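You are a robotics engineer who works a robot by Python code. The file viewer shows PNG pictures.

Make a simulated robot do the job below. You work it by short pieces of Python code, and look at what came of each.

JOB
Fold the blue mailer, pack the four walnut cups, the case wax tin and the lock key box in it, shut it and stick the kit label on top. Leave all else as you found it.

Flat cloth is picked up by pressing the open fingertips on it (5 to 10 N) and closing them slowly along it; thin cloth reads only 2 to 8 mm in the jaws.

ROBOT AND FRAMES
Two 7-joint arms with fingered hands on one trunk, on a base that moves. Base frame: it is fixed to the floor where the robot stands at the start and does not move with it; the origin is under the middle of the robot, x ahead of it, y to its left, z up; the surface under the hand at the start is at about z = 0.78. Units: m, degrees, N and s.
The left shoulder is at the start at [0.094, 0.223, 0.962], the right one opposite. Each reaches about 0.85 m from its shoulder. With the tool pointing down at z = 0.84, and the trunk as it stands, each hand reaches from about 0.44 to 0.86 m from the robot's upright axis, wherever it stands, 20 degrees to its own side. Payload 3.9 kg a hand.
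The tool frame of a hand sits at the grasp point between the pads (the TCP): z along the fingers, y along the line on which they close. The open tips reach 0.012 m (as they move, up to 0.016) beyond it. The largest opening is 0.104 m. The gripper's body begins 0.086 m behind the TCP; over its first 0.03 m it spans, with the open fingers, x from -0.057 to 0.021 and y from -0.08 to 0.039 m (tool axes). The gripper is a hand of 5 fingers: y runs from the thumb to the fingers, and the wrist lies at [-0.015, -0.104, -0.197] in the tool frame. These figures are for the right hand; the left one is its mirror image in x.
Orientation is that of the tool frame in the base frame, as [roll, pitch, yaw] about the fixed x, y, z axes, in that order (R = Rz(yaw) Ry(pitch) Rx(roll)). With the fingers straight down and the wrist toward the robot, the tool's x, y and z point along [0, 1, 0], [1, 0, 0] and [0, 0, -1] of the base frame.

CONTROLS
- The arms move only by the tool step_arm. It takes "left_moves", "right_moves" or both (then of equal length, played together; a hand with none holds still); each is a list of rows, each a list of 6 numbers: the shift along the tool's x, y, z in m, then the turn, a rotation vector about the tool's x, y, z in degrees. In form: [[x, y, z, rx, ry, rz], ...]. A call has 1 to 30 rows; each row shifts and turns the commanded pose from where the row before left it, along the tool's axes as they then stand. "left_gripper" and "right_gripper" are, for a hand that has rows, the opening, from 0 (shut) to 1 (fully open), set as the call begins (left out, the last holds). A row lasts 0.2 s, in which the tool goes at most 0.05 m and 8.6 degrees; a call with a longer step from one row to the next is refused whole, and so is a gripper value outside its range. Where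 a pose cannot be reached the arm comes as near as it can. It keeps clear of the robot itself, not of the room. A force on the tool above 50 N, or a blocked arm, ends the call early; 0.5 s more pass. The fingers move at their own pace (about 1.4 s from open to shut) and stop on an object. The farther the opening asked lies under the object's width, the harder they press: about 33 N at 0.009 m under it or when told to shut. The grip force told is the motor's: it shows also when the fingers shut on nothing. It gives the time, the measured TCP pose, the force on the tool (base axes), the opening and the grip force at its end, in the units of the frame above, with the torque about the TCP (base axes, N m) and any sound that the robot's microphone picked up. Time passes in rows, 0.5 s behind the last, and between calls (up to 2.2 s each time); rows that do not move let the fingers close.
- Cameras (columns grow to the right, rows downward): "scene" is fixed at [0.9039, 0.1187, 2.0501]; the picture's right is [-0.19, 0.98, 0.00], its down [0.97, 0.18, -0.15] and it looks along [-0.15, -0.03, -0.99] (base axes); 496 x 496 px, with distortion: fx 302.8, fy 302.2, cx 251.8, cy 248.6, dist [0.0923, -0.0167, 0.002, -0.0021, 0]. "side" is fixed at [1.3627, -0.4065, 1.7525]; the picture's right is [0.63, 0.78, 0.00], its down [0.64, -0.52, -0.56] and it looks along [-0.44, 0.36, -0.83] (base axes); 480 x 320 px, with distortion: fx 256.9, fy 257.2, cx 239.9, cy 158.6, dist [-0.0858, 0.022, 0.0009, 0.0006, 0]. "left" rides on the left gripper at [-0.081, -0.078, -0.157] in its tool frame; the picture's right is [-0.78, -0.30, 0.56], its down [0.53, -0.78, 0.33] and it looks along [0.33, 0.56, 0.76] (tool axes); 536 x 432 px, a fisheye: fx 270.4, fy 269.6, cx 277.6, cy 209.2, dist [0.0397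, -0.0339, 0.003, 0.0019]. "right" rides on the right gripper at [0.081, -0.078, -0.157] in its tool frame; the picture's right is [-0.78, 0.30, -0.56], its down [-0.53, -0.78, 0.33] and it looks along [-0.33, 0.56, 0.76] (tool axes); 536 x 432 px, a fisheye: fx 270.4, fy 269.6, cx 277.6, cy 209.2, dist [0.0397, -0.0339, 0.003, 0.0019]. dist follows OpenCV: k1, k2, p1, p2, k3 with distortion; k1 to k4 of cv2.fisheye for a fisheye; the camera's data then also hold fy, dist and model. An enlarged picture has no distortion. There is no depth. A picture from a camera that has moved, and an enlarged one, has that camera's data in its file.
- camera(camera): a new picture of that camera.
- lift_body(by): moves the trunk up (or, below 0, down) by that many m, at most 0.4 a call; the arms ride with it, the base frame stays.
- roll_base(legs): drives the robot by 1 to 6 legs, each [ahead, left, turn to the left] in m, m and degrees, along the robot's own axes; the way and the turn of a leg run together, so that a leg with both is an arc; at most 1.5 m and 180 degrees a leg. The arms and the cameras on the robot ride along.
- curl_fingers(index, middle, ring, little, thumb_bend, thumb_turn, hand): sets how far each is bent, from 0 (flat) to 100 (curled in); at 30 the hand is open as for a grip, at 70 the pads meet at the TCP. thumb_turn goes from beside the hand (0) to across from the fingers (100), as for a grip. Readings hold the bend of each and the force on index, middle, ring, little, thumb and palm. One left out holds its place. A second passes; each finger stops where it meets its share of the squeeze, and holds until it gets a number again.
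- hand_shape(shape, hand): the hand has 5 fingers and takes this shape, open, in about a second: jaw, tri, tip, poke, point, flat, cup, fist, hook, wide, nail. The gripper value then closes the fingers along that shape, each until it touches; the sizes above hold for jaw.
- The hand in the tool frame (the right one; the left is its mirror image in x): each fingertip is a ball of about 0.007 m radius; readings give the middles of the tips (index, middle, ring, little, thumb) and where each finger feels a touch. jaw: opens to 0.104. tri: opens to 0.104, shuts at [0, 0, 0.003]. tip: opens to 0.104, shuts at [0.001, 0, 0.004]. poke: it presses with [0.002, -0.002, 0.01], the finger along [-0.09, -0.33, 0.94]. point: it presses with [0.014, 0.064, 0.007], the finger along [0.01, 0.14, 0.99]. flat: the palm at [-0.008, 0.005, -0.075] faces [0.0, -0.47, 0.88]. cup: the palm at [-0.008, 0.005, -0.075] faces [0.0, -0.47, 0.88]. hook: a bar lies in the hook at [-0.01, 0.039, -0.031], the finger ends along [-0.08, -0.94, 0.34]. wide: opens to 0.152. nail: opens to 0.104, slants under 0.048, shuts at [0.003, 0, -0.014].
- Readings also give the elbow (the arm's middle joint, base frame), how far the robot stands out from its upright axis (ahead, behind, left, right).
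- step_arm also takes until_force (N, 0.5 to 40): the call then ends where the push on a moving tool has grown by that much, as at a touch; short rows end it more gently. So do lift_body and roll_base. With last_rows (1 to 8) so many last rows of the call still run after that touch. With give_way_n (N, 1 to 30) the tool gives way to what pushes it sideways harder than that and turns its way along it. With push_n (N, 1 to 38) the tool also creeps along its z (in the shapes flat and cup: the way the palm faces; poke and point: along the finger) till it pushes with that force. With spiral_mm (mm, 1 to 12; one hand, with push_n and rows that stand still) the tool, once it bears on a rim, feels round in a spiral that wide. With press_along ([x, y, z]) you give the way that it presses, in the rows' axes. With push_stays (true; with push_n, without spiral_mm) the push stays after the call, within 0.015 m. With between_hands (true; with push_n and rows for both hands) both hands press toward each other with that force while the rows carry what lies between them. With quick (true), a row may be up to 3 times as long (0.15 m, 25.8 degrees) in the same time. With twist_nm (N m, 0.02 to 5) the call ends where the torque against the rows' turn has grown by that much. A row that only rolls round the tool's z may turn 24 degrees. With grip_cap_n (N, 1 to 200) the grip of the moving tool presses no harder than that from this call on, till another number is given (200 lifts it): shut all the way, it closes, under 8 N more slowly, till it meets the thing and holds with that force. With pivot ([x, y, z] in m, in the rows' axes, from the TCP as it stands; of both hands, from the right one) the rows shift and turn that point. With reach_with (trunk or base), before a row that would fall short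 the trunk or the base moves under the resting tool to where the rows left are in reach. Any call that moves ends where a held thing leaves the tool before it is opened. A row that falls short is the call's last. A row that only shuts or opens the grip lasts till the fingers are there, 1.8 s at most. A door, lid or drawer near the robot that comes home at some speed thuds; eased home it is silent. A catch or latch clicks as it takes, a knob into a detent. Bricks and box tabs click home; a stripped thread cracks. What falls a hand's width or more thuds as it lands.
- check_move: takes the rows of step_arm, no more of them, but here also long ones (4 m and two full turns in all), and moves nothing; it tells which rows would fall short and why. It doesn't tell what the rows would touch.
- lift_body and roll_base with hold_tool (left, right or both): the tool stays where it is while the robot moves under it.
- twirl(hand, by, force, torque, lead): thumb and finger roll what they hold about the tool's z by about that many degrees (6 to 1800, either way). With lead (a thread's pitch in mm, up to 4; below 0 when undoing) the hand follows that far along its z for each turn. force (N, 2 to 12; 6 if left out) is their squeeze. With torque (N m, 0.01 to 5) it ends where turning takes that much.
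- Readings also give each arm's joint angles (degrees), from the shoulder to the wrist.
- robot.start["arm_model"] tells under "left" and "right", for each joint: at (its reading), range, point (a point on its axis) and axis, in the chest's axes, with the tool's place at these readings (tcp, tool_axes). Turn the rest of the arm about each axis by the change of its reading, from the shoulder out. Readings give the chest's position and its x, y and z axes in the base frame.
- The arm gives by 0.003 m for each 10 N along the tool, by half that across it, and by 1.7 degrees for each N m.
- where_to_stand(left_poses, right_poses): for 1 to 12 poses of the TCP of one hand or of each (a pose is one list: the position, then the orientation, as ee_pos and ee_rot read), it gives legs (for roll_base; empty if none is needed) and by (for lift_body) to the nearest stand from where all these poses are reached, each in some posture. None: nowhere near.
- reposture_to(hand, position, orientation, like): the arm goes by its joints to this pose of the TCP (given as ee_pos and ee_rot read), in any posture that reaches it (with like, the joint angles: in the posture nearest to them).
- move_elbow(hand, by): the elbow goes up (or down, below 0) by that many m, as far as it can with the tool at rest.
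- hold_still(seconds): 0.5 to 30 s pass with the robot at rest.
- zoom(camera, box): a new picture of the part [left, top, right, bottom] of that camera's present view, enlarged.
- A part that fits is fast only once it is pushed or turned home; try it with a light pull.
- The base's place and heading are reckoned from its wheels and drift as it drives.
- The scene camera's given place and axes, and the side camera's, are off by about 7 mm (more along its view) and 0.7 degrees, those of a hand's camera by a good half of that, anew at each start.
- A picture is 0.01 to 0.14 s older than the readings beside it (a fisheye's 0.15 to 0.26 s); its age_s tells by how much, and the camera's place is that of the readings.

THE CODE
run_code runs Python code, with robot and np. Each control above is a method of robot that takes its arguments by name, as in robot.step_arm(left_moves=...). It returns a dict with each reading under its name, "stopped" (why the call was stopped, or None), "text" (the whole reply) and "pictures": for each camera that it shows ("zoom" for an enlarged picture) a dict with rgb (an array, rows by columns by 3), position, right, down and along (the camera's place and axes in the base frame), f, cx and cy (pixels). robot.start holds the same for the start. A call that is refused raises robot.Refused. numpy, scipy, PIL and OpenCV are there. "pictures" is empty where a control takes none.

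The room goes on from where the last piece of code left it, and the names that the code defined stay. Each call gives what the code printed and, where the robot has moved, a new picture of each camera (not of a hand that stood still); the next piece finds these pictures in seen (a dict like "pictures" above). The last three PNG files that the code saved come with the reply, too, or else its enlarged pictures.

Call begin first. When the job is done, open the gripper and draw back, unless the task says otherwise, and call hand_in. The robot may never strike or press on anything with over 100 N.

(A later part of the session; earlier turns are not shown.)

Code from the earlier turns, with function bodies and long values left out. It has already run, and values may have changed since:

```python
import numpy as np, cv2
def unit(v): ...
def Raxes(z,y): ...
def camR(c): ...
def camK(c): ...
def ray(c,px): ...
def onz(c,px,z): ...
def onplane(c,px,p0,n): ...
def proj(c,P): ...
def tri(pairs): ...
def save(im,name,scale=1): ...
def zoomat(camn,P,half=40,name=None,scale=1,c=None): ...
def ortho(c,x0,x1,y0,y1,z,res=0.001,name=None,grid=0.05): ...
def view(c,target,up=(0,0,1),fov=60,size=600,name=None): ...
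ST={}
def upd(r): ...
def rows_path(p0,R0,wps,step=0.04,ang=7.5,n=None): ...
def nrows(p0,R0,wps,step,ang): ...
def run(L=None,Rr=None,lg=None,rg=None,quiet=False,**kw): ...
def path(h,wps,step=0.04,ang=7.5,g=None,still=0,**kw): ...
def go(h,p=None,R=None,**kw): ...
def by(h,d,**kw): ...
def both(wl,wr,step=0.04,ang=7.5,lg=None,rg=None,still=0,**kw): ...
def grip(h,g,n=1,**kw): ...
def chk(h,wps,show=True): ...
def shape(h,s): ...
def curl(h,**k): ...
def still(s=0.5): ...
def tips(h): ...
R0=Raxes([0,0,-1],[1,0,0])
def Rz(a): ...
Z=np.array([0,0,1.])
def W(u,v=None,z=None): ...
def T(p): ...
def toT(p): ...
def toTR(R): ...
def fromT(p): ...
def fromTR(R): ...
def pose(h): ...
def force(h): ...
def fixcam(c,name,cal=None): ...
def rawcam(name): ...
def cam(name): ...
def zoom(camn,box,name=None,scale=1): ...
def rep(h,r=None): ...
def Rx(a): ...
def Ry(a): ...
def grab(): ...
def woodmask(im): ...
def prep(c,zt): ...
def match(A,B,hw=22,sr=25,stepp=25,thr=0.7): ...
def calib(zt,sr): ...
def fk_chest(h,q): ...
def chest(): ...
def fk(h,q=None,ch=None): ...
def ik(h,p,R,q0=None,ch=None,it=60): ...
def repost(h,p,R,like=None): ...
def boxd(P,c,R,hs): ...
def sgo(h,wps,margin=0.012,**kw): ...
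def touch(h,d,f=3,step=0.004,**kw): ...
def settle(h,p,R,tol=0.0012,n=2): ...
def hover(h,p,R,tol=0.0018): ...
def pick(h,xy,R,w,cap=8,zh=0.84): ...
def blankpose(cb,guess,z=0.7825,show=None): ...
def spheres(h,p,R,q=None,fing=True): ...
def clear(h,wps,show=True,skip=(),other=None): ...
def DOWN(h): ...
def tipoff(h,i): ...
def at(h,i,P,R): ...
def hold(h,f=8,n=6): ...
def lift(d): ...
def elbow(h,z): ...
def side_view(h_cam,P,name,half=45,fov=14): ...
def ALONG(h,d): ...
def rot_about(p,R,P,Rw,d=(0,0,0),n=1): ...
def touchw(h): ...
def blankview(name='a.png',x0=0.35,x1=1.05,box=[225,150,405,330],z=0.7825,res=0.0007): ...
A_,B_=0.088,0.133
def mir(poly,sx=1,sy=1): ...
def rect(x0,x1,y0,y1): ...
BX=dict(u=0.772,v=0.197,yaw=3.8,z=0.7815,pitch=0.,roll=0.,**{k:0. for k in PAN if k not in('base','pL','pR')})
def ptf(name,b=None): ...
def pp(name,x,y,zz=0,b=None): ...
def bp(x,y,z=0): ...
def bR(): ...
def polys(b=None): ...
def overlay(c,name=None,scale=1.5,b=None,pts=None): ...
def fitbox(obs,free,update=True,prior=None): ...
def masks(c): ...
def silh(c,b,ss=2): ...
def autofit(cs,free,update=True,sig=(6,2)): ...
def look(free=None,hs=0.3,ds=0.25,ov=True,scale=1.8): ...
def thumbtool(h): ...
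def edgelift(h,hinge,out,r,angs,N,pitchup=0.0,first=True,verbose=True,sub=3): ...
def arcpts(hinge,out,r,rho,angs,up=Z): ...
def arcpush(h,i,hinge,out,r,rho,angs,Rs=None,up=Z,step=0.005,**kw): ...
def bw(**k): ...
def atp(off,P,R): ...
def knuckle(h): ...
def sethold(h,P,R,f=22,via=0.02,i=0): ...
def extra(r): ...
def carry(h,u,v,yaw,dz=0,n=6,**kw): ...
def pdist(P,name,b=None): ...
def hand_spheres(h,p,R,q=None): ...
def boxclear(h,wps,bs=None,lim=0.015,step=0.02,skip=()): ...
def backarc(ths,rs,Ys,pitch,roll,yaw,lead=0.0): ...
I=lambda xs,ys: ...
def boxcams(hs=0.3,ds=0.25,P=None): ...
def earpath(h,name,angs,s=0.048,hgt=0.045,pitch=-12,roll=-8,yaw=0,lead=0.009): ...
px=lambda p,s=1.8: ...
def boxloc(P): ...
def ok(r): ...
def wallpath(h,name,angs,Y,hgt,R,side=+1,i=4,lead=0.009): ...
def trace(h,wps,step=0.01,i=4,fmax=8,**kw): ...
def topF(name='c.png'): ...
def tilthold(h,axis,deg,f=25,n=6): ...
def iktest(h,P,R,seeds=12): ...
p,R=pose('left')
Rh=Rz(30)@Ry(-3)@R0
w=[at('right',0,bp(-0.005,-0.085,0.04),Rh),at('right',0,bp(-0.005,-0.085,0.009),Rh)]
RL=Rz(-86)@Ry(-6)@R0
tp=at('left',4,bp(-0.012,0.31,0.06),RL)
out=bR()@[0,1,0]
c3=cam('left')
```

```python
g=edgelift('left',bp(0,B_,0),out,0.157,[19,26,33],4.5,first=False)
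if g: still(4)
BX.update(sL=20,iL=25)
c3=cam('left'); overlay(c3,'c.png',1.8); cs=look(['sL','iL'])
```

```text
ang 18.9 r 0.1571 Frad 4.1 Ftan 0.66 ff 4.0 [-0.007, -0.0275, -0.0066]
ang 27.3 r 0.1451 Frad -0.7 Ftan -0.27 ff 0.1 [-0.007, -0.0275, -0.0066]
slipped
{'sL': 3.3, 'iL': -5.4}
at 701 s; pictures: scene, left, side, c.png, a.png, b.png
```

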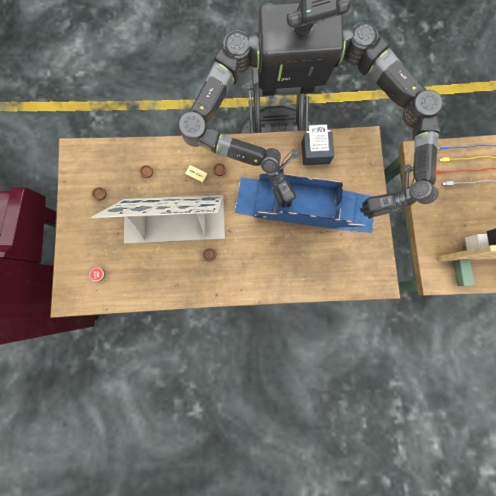

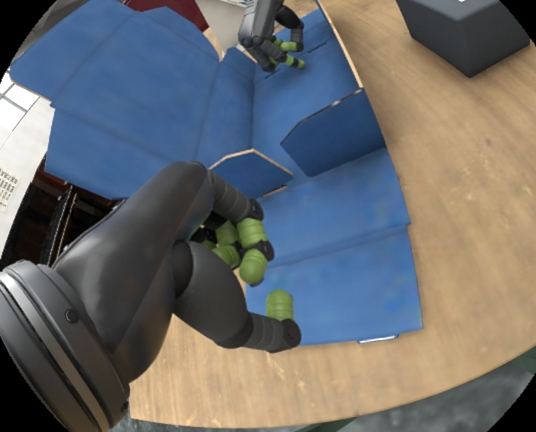

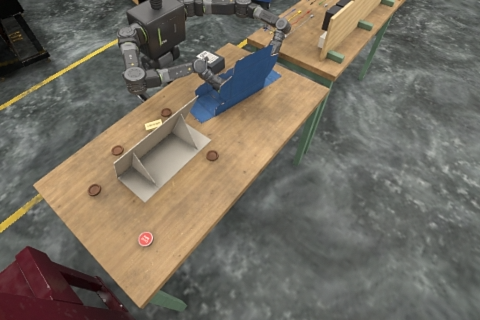

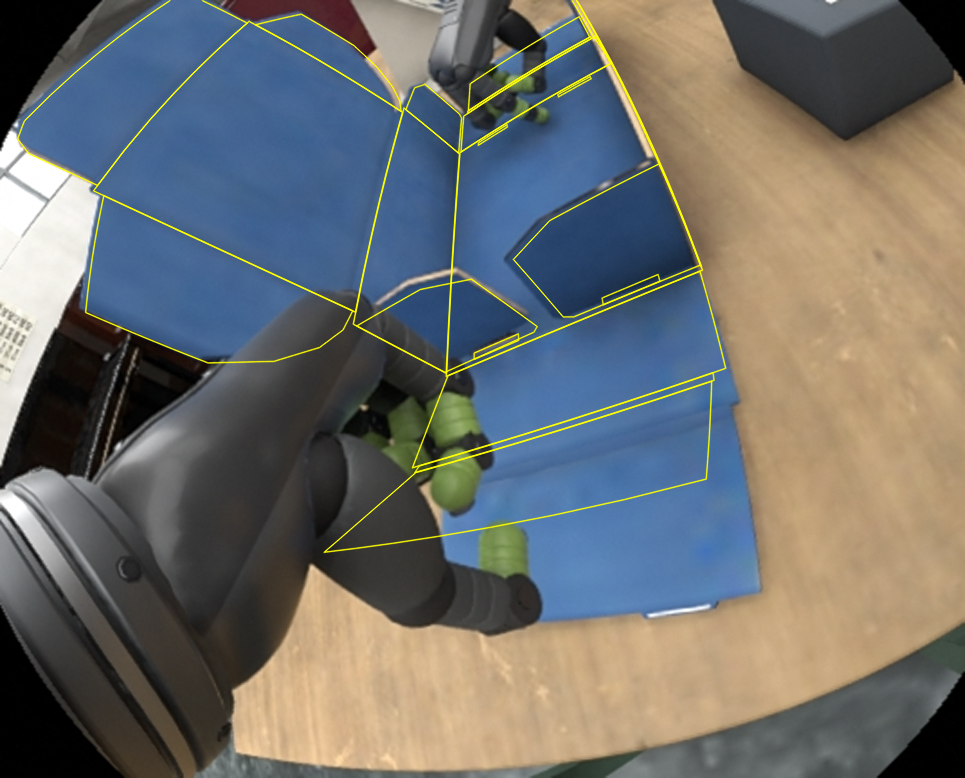

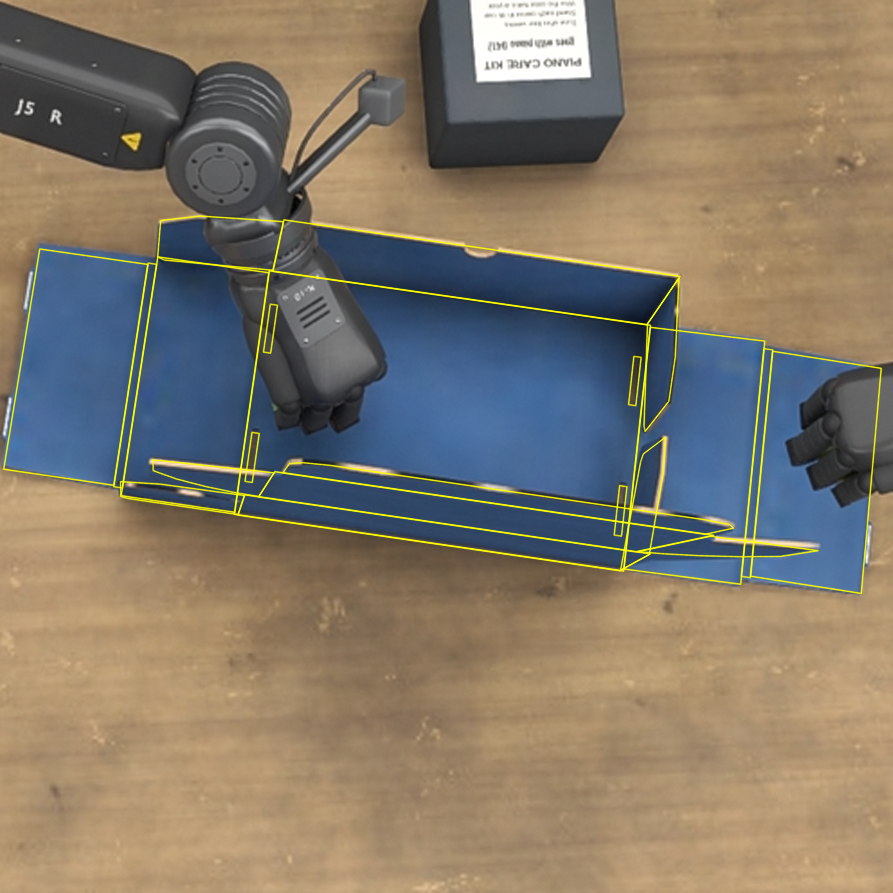

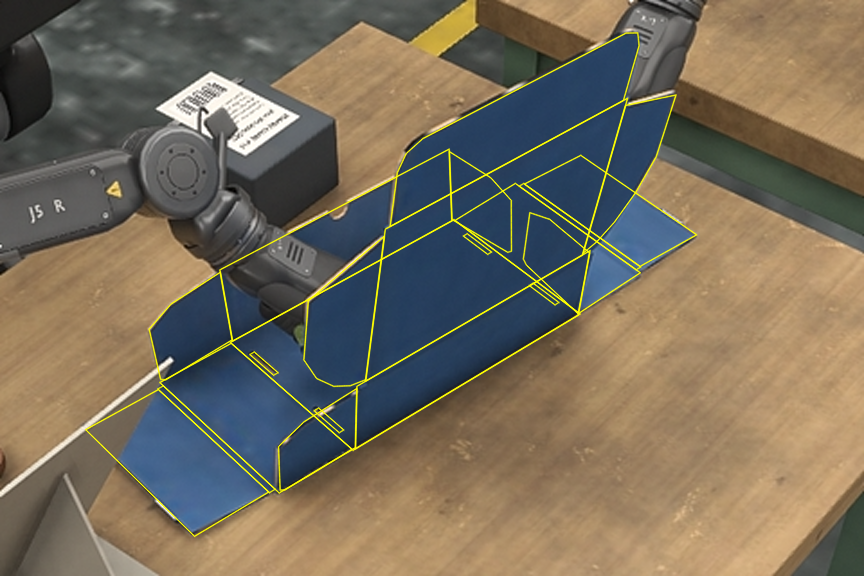

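```python
BX.update(sL=0,iL=0)
ok(path('left',[at('left',4,bp(-0.008,0.31,0.06),RL),at('left',4,bp(-0.008,0.307,0.018),RL)],still=1,quiet=True))
r=touch('left',[0,0,-0.02],f=2,step=0.002,quiet=True); print(boxloc(tips('left')[4]))
by('left',[0,0,0.0008],still=2,quiet=True); print(boxloc(tips('left')[4]))
hg=bp(0,0.214,0)
g=edgelift('left',hg,out,0.079,[6,14,22,30,38,46],7.5)
if g: still(5); print(force('left')@bR())
BX.update(sL=2,iL=44)
c3=cam('left'); overlay(c3,'c.png',1.8); rep('right')
```

```text
STOPPED: stopped in row 7 (left hand): the force on the tool changed by as much as was asked; the commanded pose now lies on the row's line, as far along as the tool got
[-0.0092  0.3057  0.0071]
[-0.0086  0.3055  0.0078]
press [1.  6.  1.9] 6.0 [0.5732 0.4519 0.7818]
ang 6.0 r 0.0772 Frad 5.6 Ftan 0.99 ff 5.7 [-0.0071, -0.0296, -0.006]
ang 14.8 r 0.0754 Frad 9.2 Ftan 0.98 ff 8.8 [-0.006, -0.0296, -0.0062]
ang 23.2 r 0.0761 Frad 6.9 Ftan 0.58 ff 7.5 [-0.0065, -0.0299, -0.0067]
ang 30.0 r 0.0776 Frad 8.0 Ftan 2.08 ff 7.9 [-0.0051, -0.0296, -0.0059]
ang 38.2 r 0.0766 Frad 4.9 Ftan 2.34 ff 5.8 [-0.0062, -0.0291, -0.0072]
ang 46.8 r 0.0771 Frad 7.4 Ftan 2.22 ff 7.5 [-0.0058, -0.0287, -0.0067]
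[-0.2491  6.6074  4.7   ]
R p=[0.4994 0.0843 0.7921] z=[ 0.06  0.04 -1.  ] y=[0.87 0.5  0.07] F=[-1.7 -0.7 25.2] w=0.0000 g=0.1 ff=[25.0, 0.0, 0.0, 0.0, 0.1, 0.0] q=[ 96  37 -94 107  53 -55  52]
at 722 s; pictures: scene, left, side, c.png
```

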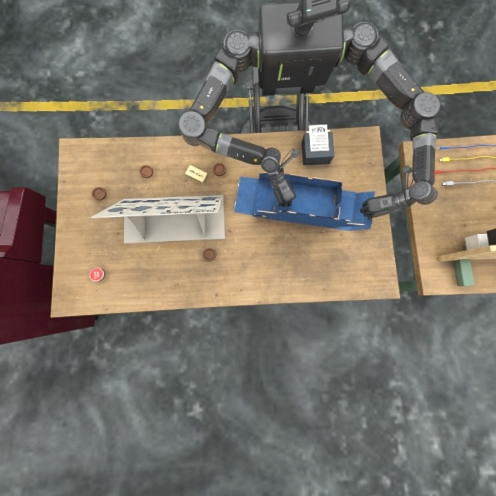

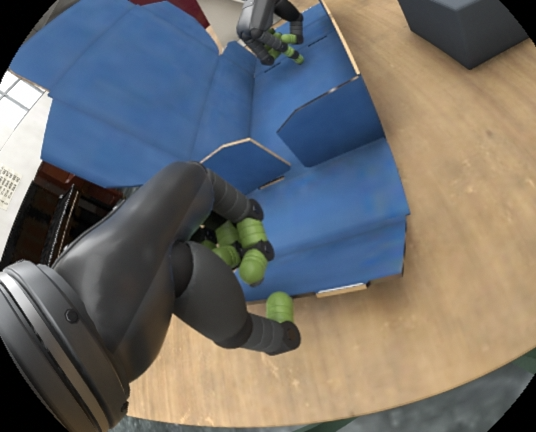

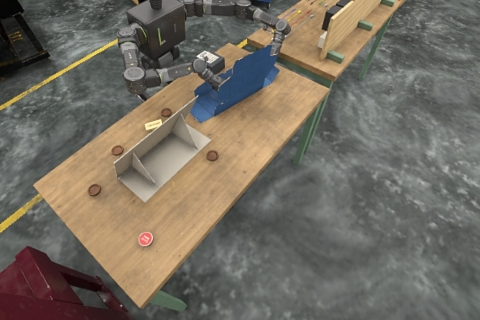

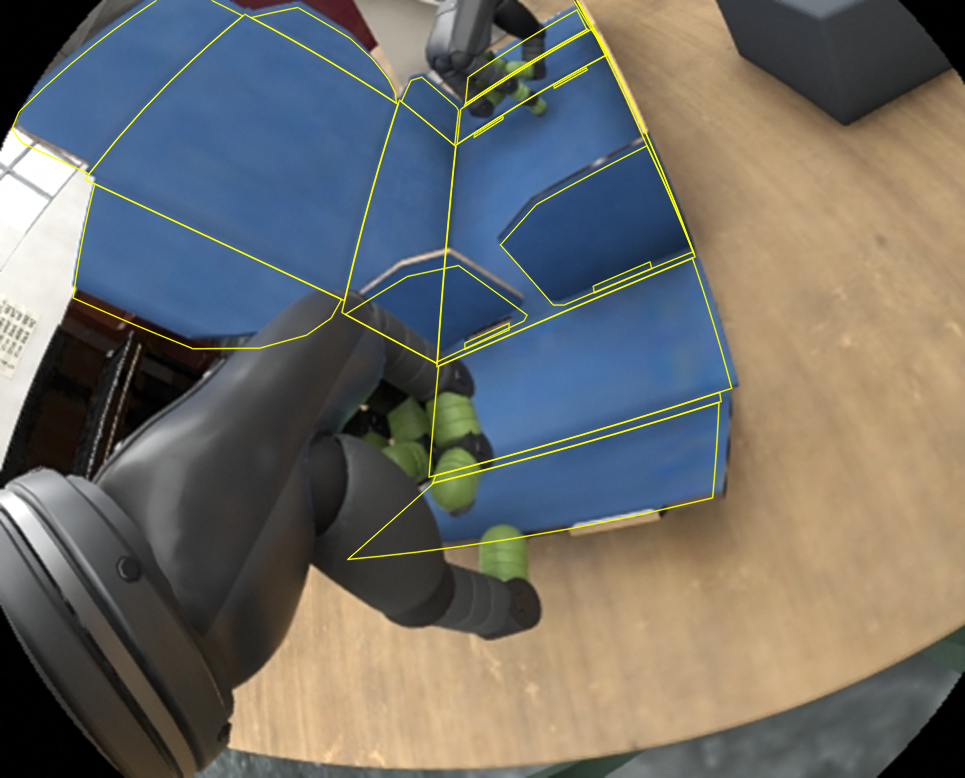

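```python
g=edgelift('left',hg,out,0.078,[54,62],7.5,first=False)
if g:
    still(5); print(force('left')@bR())
    p,R=pose('left'); Pc=tips('left')[4]+R@np.array([0,0.005,0.008]); d=Pc-hg; a0=np.degrees(np.arctan2(d[2],d@out)); r0=np.hypot(d[2],d@out)
    e=lambda a: out*np.cos(np.radians(a))+Z*np.sin(np.radians(a))
    w=[(p+r*e(a)-r0*e(a0),R) for a,r in((54,r0+0.0005),(46,r0+0.001),(38,r0+0.002),(32,r0+0.003),(30,r0+0.025))]
    trace('left',w,step=0.004,fmax=14)
BX.update(sL=0,iL=25)
c3=cam('left'); overlay(c3,'c.png',1.8); cs=look(['u','v','yaw','iL'])
```

```text
ang 56.0 r 0.0767 Frad 7.2 Ftan 2.99 ff 6.7 [-0.0052, -0.0279, -0.0071]
ang 62.2 r 0.0776 Frad 7.6 Ftan 2.36 ff 7.3 [0.0011, -0.0271, -0.006]
[-0.2856  5.0078  6.3   ]
tip [-0.0086  0.2641  0.0688] F [0.6 5.8 3.4] ff [0.0, 0.1, 0.1, 0.0, 6.2, 0.0]
tip [-0.0073  0.2724  0.0619] F [0.6 2.1 1.4] ff [0.0, 0.1, 0.1, 0.0, 2.1, 0.0]
tip [-0.0128  0.2832  0.0581] F [ 0.2 -0.1  0.3] ff [0.1, 0.1, 0.0, 0.0, 0.1, 0.0]
tip [-0.0101  0.2857  0.0511] F [-0.5  0.2 -0.4] ff [0.0, 0.0, 0.0, 0.0, 0.0, 0.1]
tip [-0.0083  0.3101  0.0601] F [-0.9  0.6 -1.3] ff [0.0, 0.1, 0.1, 0.0, 0.1, 0.1]
{'u': 0.5263, 'v': 0.1643, 'yaw': -12.5, 'iL': 33.5}
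at 737 s; pictures: scene, left, side, c.png, a.png, b.png
```

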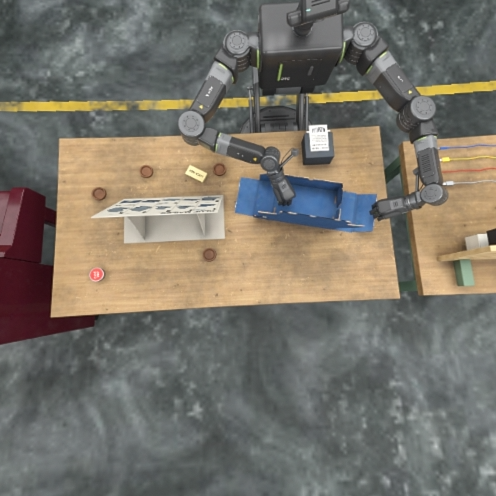

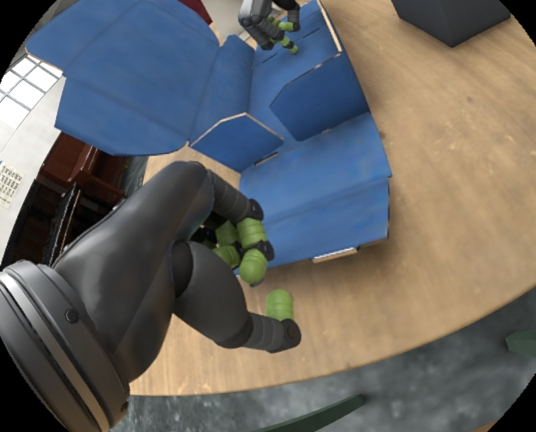

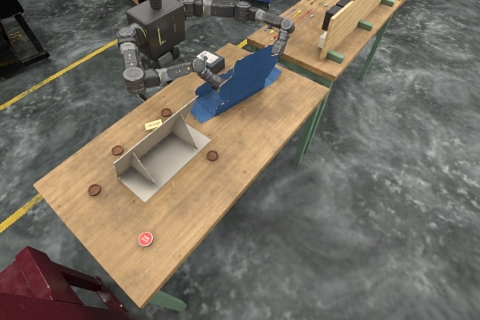

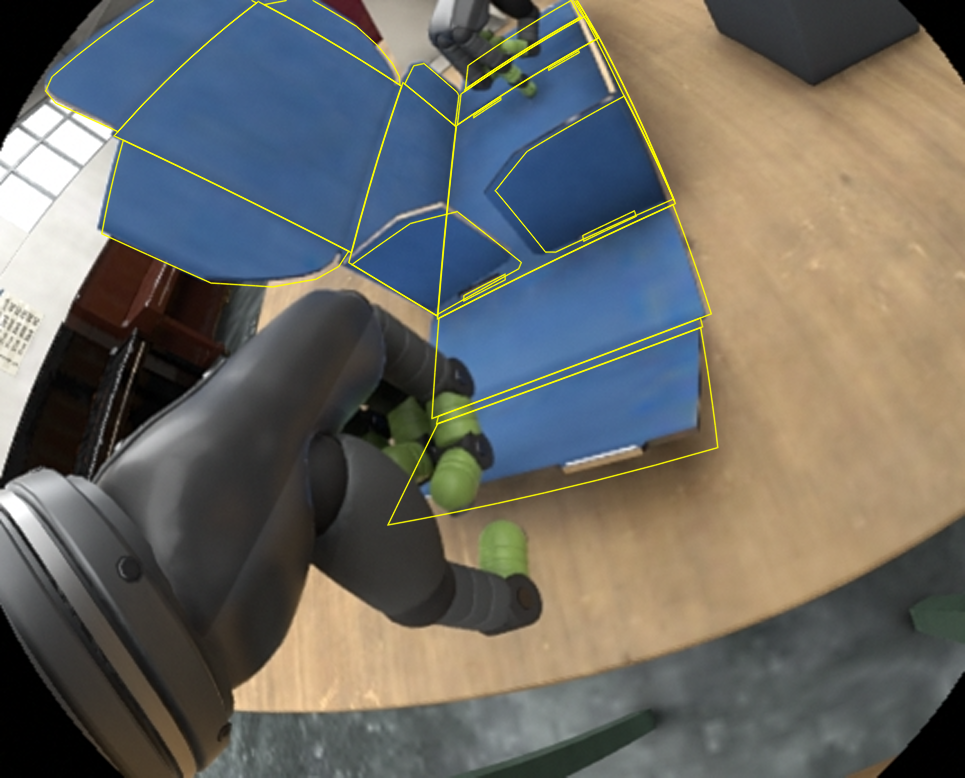

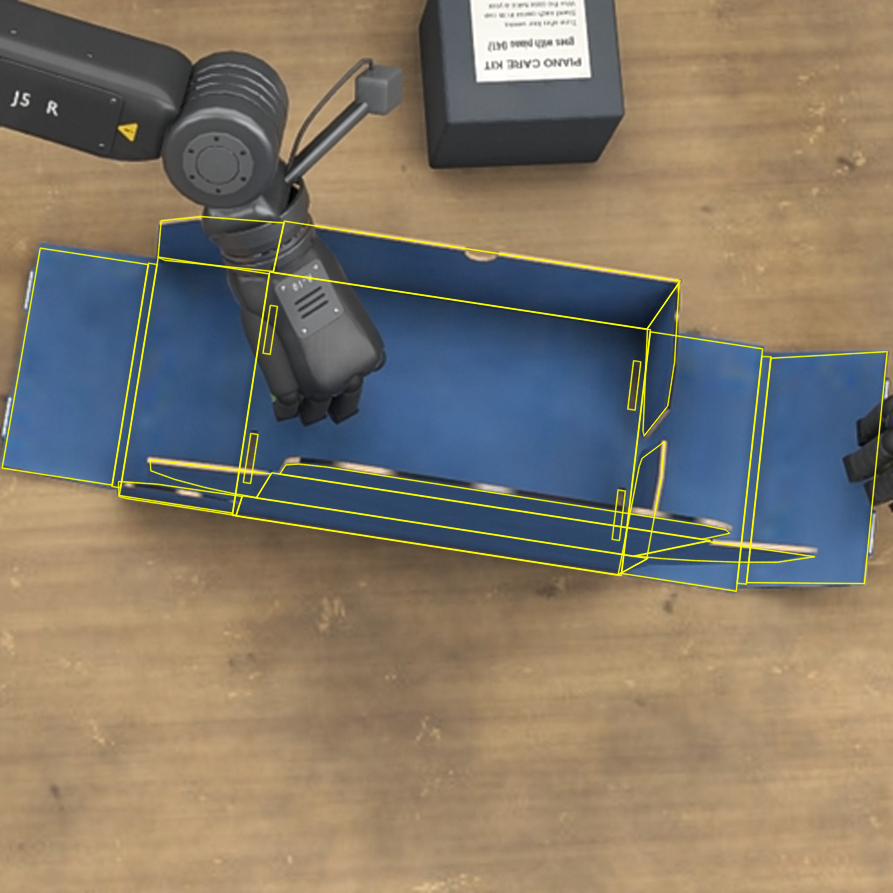

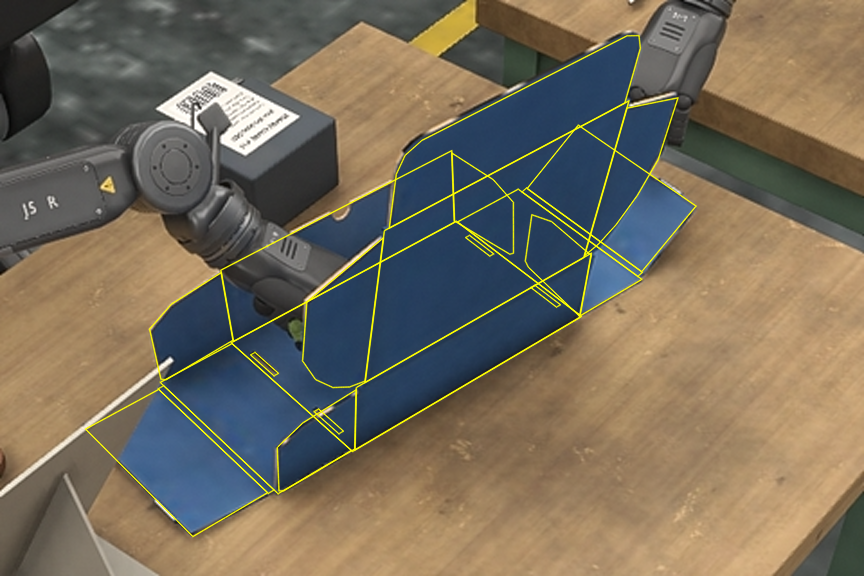

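```python
src='''
def sidepath(h,S,seq,rho=0.060,X=-0.005,Rs=None,i=4,lead=0.0085):
    sy=1 if S=='L' else -1; w=[]; bs=[]
    for k,(a,b_) in enumerate(seq):
        b=bw(**{'s'+S:a,'i'+S:b_}); R=Rs[k] if isinstance(Rs,list) else Rs
        w.append(at(h,i,pp('i'+S,X,sy*(0.217+rho),-lead,b),R)); bs.append(b)
    return w,bs
'''
open('lib9.py','a').write(src); exec(src)
seq=[(0,33),(0,42),(8,50),(20,53),(35,54),(50,54),(65,55),(78,57),(88,62),(90,75),(90,90),(90,105),(90,118)]
Rs=[Rz(-86-min(k,7)*2)@Ry(-6)@R0 for k in range(len(seq))]
w,bs=sidepath('left','L',seq,Rs=Rs)
pre=[at('left',4,pp('iL',-0.005,0.315,-0.012),RL),at('left',4,pp('iL',-0.005,0.285,-0.011),RL)]
clear('left',pre+w); boxclear('left',pre+w,[BX]*2+bs); print([boxloc(p+R@tipoff('left',4)).round(3) for p,R in pre+w])
```

```text
left clear {} ik err 0.000 0.0 [ 95.  26. -83.  62. 123. -74. -70.]
left box {'iL:tip': (-0.008, 5), 'iL:thumb': (-0.009, 14), 'iL:f0': (-0.0, 7), 'iL:f2': (0.003, 6), 'iL:f3': (0.006, 6), 'iL:f1': (0.005, 7)}
[array([-0.005,  0.305,  0.046]), array([-0.005,  0.28 ,  0.03 ]), array([-0.005,  0.272,  0.027]), array([-0.005,  0.267,  0.036]), array([-0.005,  0.254,  0.061]), array([-0.005,  0.236,  0.086]), array([-0.005,  0.209,  0.11 ]), array([-0.005,  0.178,  0.126]), array([-0.005,  0.143,  0.133]), array([-0.005,  0.111,  0.13 ]), array([-0.005,  0.085,  0.121]), array([-0.005,  0.074,  0.106]), array([-0.005,  0.069,  0.091]), array([-0.005,  0.068,  0.074]), array([-0.005,  0.071,  0.06 ])]
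at 737 s; pictures: none, as the robot has not moved
```

```python
seq=[(0,33),(0,42),(8,50),(20,53),(35,54),(50,54),(65,55),(78,57),(87,62)]
Rs=[Rz(-86-min(k,7)*2)@Ry(-6)@R0 for k in range(len(seq))]
w,bs=sidepath('left','L',seq,Rs=Rs,rho=0.058)
ok(path('left',pre,step=0.01,quiet=True))
good=trace('left',w,step=0.008,fmax=6)
BX.update(sL=87,iL=62)
c3=cam('left'); overlay(c3,'c.png',1.8); cs=look(); rep('left')
```

```text
tip [-0.0034  0.2688  0.026 ] F [-0.1  0.1  0. ] ff [0.0, 0.0, 0.0, 0.1, 0.0, 0.1]
tip [-0.0064  0.2661  0.0347] F [ 0.1 -0.1 -0.8] ff [0.0, 0.0, 0.0, 0.0, 0.4, 0.0]
tip [-0.0052  0.2528  0.059 ] F [-0.7  1.5 -0.2] ff [0.0, 0.0, 0.0, 0.0, 0.5, 0.0]
tip [-0.0037  0.2364  0.0833] F [ 1.   1.1 -1.1] ff [0.0, 0.0, 0.0, 0.0, 1.1, 0.0]
tip [-0.0048  0.2086  0.1063] F [ 1.1  0.2 -0.1] ff [0.1, 0.0, 0.0, 0.0, 1.0, 0.0]
tip [-0.0037  0.1809  0.1208] F [-0.8  0.7 -0.8] ff [0.1, 0.1, 0.0, 0.1, 1.2, 0.1]
tip [-0.0046  0.1426  0.1308] F [-0.1  1.7  0.2] ff [0.0, 0.0, 0.0, 0.0, 1.0, 0.1]
tip [-0.0051  0.1129  0.1277] F [-0.7  1.3  0.1] ff [0.0, 0.0, 0.0, 0.1, 1.2, 0.0]
tip [-0.0034  0.0882  0.1202] F [-0.6  1.8  2. ] ff [0.1, 0.0, 0.0, 0.1, 1.7, 0.0]
L p=[0.5371 0.2192 0.8914] z=[-0.02 -0.1  -0.99] y=[-0.17 -0.98  0.1 ] F=[-0.2  1.9  2. ] w=0.0138 g=1.1 ff=[0.1, 0.0, 0.0, 0.1, 1.7, 0.0] q=[101  27 -83  61 127 -79 -68]
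at 753 s; pictures: scene, left, side, c.png, a.png, b.png
```

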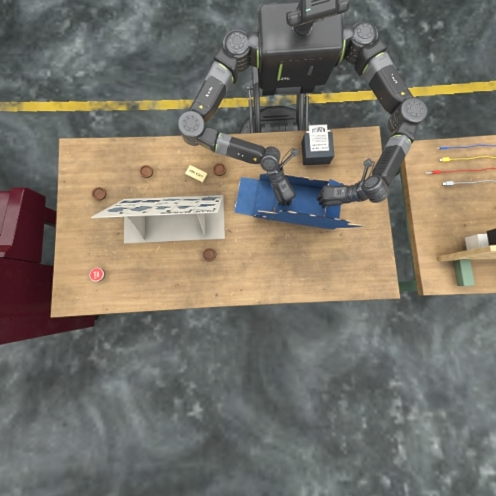

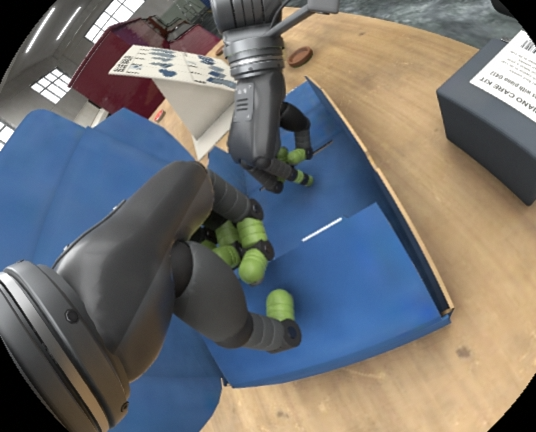

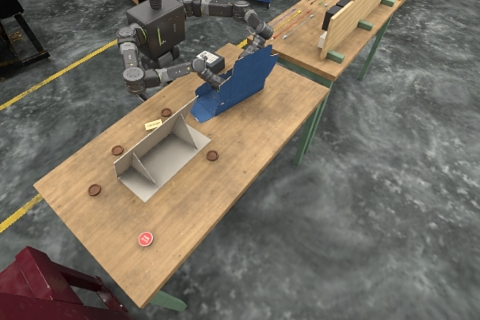

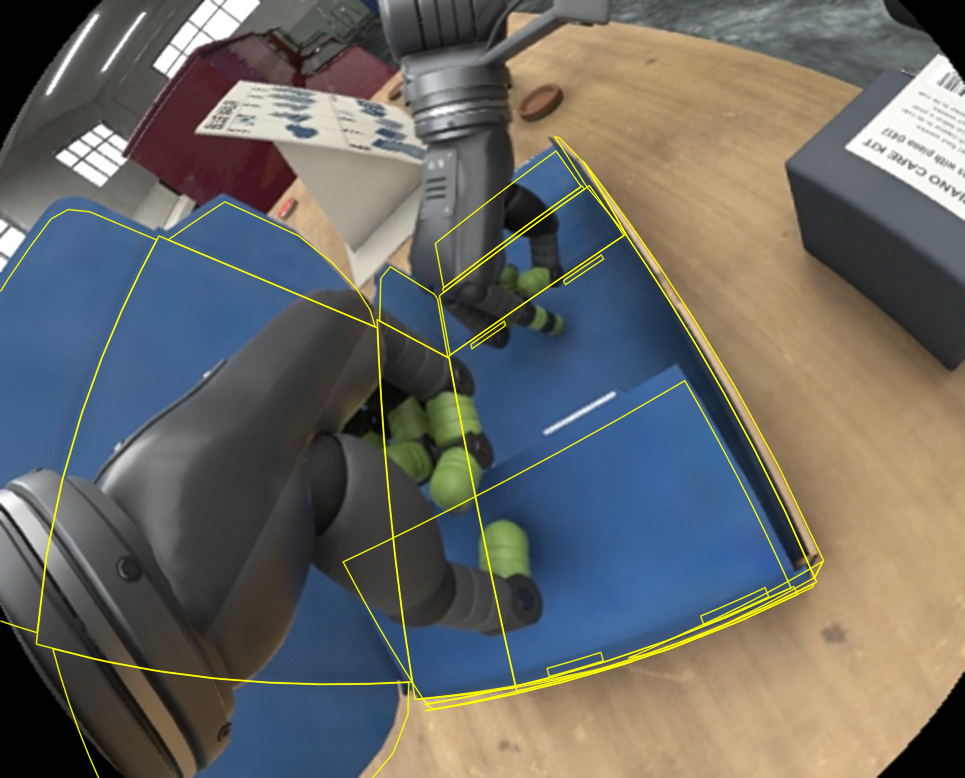

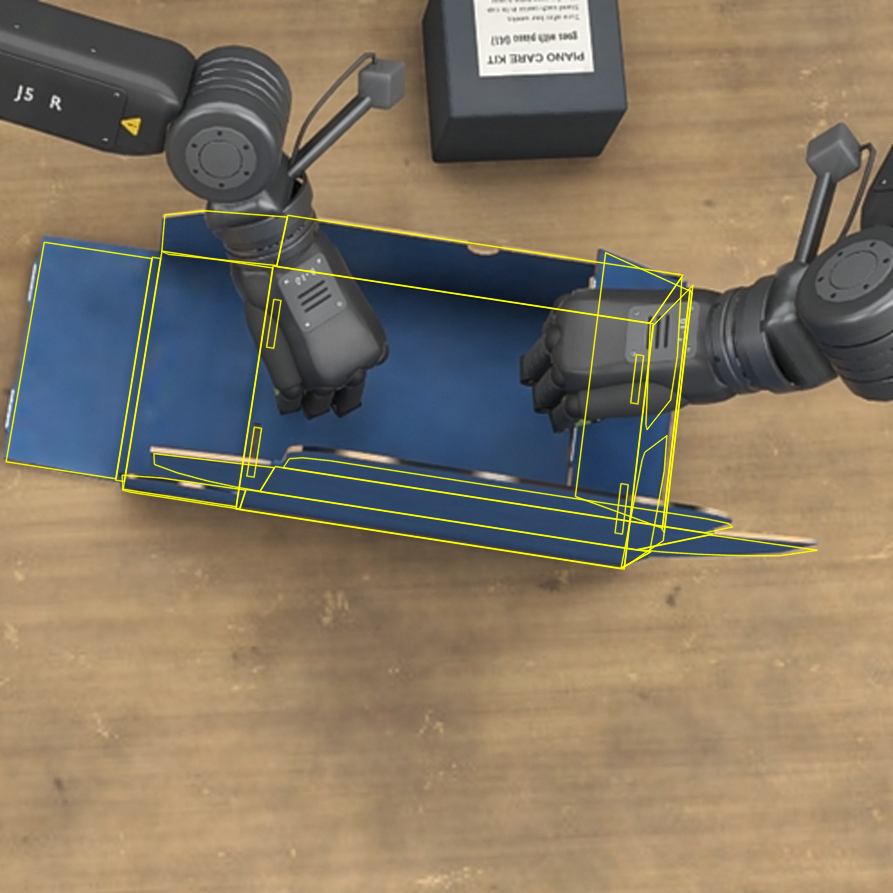

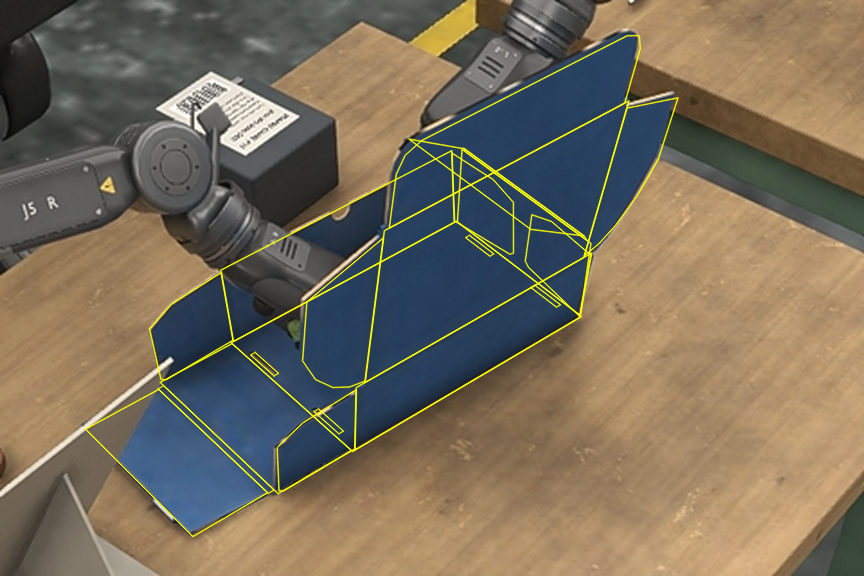

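```python
seq=[(90,68),(90,78),(90,88),(90,97),(90,105)]
Rs=[Rz(-101)@Ry(a)@R0 for a in(-4,0,4,8,12)]
w,bs=sidepath('left','L',seq,Rs=Rs,rho=0.058)
m=clear('left',w); boxclear('left',w,bs); assert m>0.01
good=trace('left',w,step=0.006,fmax=7)
BX.update(sL=90,iL=105)
if good: still(8); print(force('left')@bR(),ST['left_finger forces'],touchw('left')[4])
c3=cam('left'); overlay(c3,'c.png',1.8);c2=cam('right'); overlay(c2,'b.png',1.8)
```

```text
left clear {} ik err 0.000 0.0 [103.  21. -93.  63. 115. -77. -61.]
left box {'iL:tip': (-0.001, 0), 'iL:thumb': (0.001, 4)}
tip [-0.0046  0.0795  0.1114] F [0.8 1.3 1.7] ff [0.0, 0.0, 0.0, 0.0, 1.9, 0.0]
tip [-0.0049  0.0723  0.1037] F [0.6 1.2 1.9] ff [0.0, 0.0, 0.0, 0.1, 2.0, 0.0]
tip [-0.0061  0.071   0.0965] F [0.1 0.5 1.6] ff [0.0, 0.1, 0.0, 0.1, 2.0, 0.0]
tip [-0.0079  0.0695  0.0841] F [0.8 0.2 2.2] ff [0.0, 0.0, 0.0, 0.1, 2.2, 0.0]
tip [-0.0043  0.0674  0.0747] F [-0.8 -1.4  2.4] ff [0.0, 0.0, 0.0, 0.0, 2.2, 0.1]
[-1.6135 -0.9781  2.    ] [0.0, 0.0, 0.0, 0.0, 1.4, 0.1] [0.5421 0.2354 0.8492]
at 766 s; pictures: scene, left, side, c.png, b.png
```

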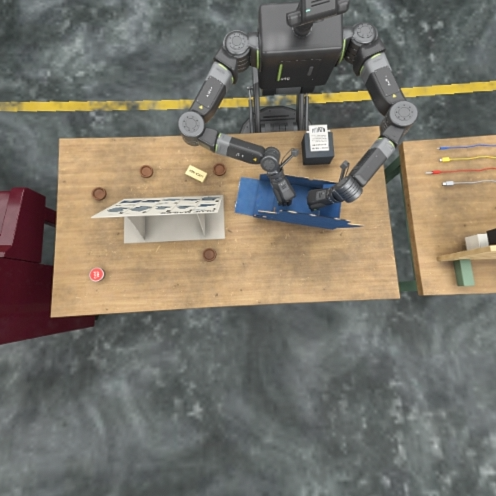

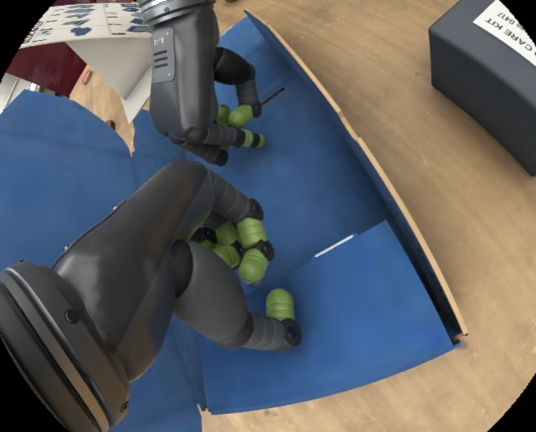

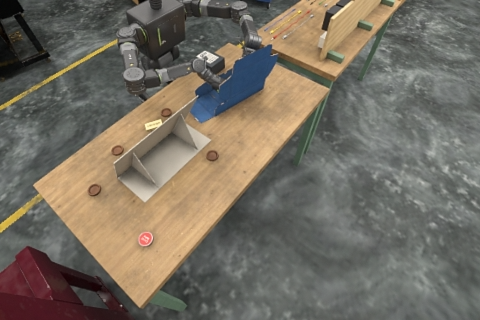

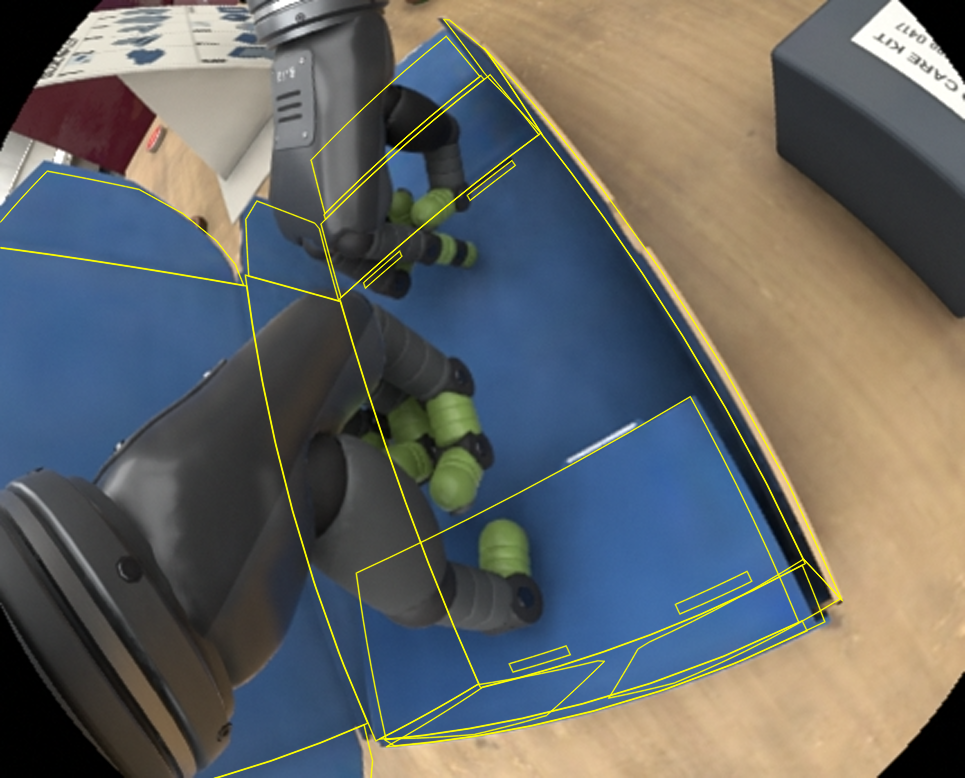

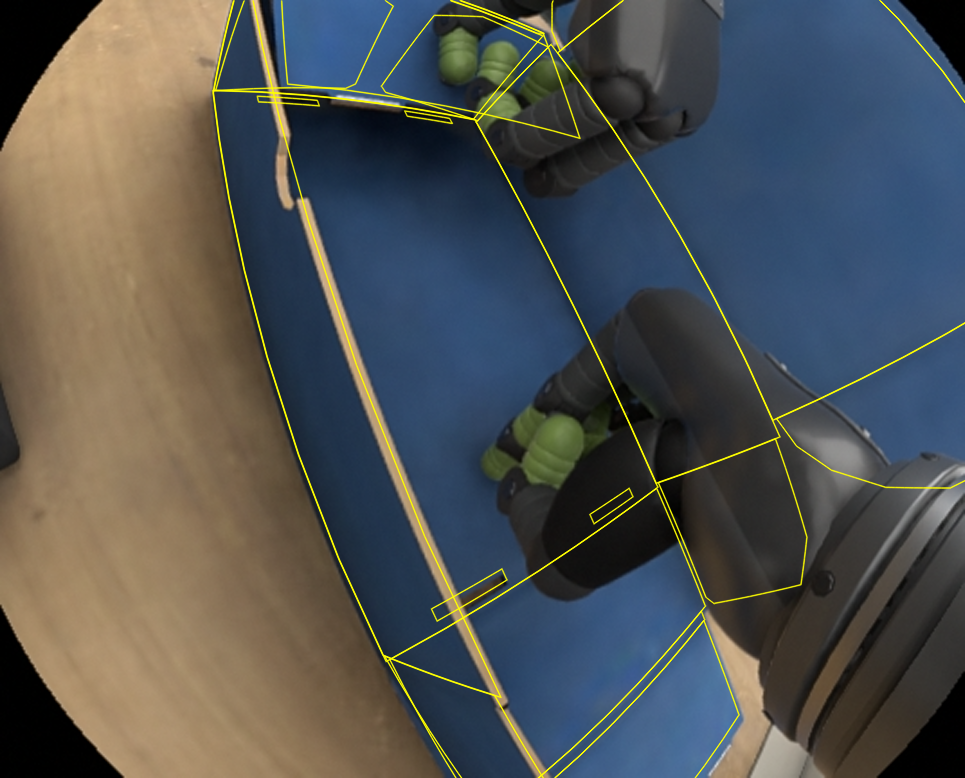

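```python
seq=[(89,95),(86,85),(80,78),(72,72),(65,62)]
Rs=[Rz(-101)@Ry(a)@R0 for a in(8,4,0,-3,-6)]
w,bs=sidepath('left','L',seq,Rs=Rs,rho=0.055)
good=trace('left',w,step=0.008,fmax=7)
ok(by('left',bR()@[0,0.03,0.04],quiet=True,still=1))
BX.update(sL=75,iL=82)
c3=cam('left'); overlay(c3,'c.png',1.8); cs=look()
```

```text
tip [-0.0067  0.0755  0.0873] F [ 0.7 -0.4  0.7] ff [0.0, 0.0, 0.0, 0.1, 0.8, 0.0]
tip [-0.0049  0.0812  0.0985] F [0.7 0.2 0.4] ff [0.0, 0.1, 0.0, 0.0, 0.8, 0.1]
tip [-0.0055  0.0967  0.1104] F [-0.8  0.1 -0.4] ff [0.0, 0.0, 0.0, 0.0, 0.4, 0.1]
tip [-0.0049  0.1152  0.1177] F [-0.4 -0.3 -0.3] ff [0.0, 0.0, 0.1, 0.0, 0.1, 0.0]
tip [-0.004   0.1391  0.1265] F [-0.1 -0.3 -0.7] ff [0.0, 0.1, 0.1, 0.1, 0.0, 0.0]
at 772 s; pictures: scene, left, side, c.png, a.png, b.png
```

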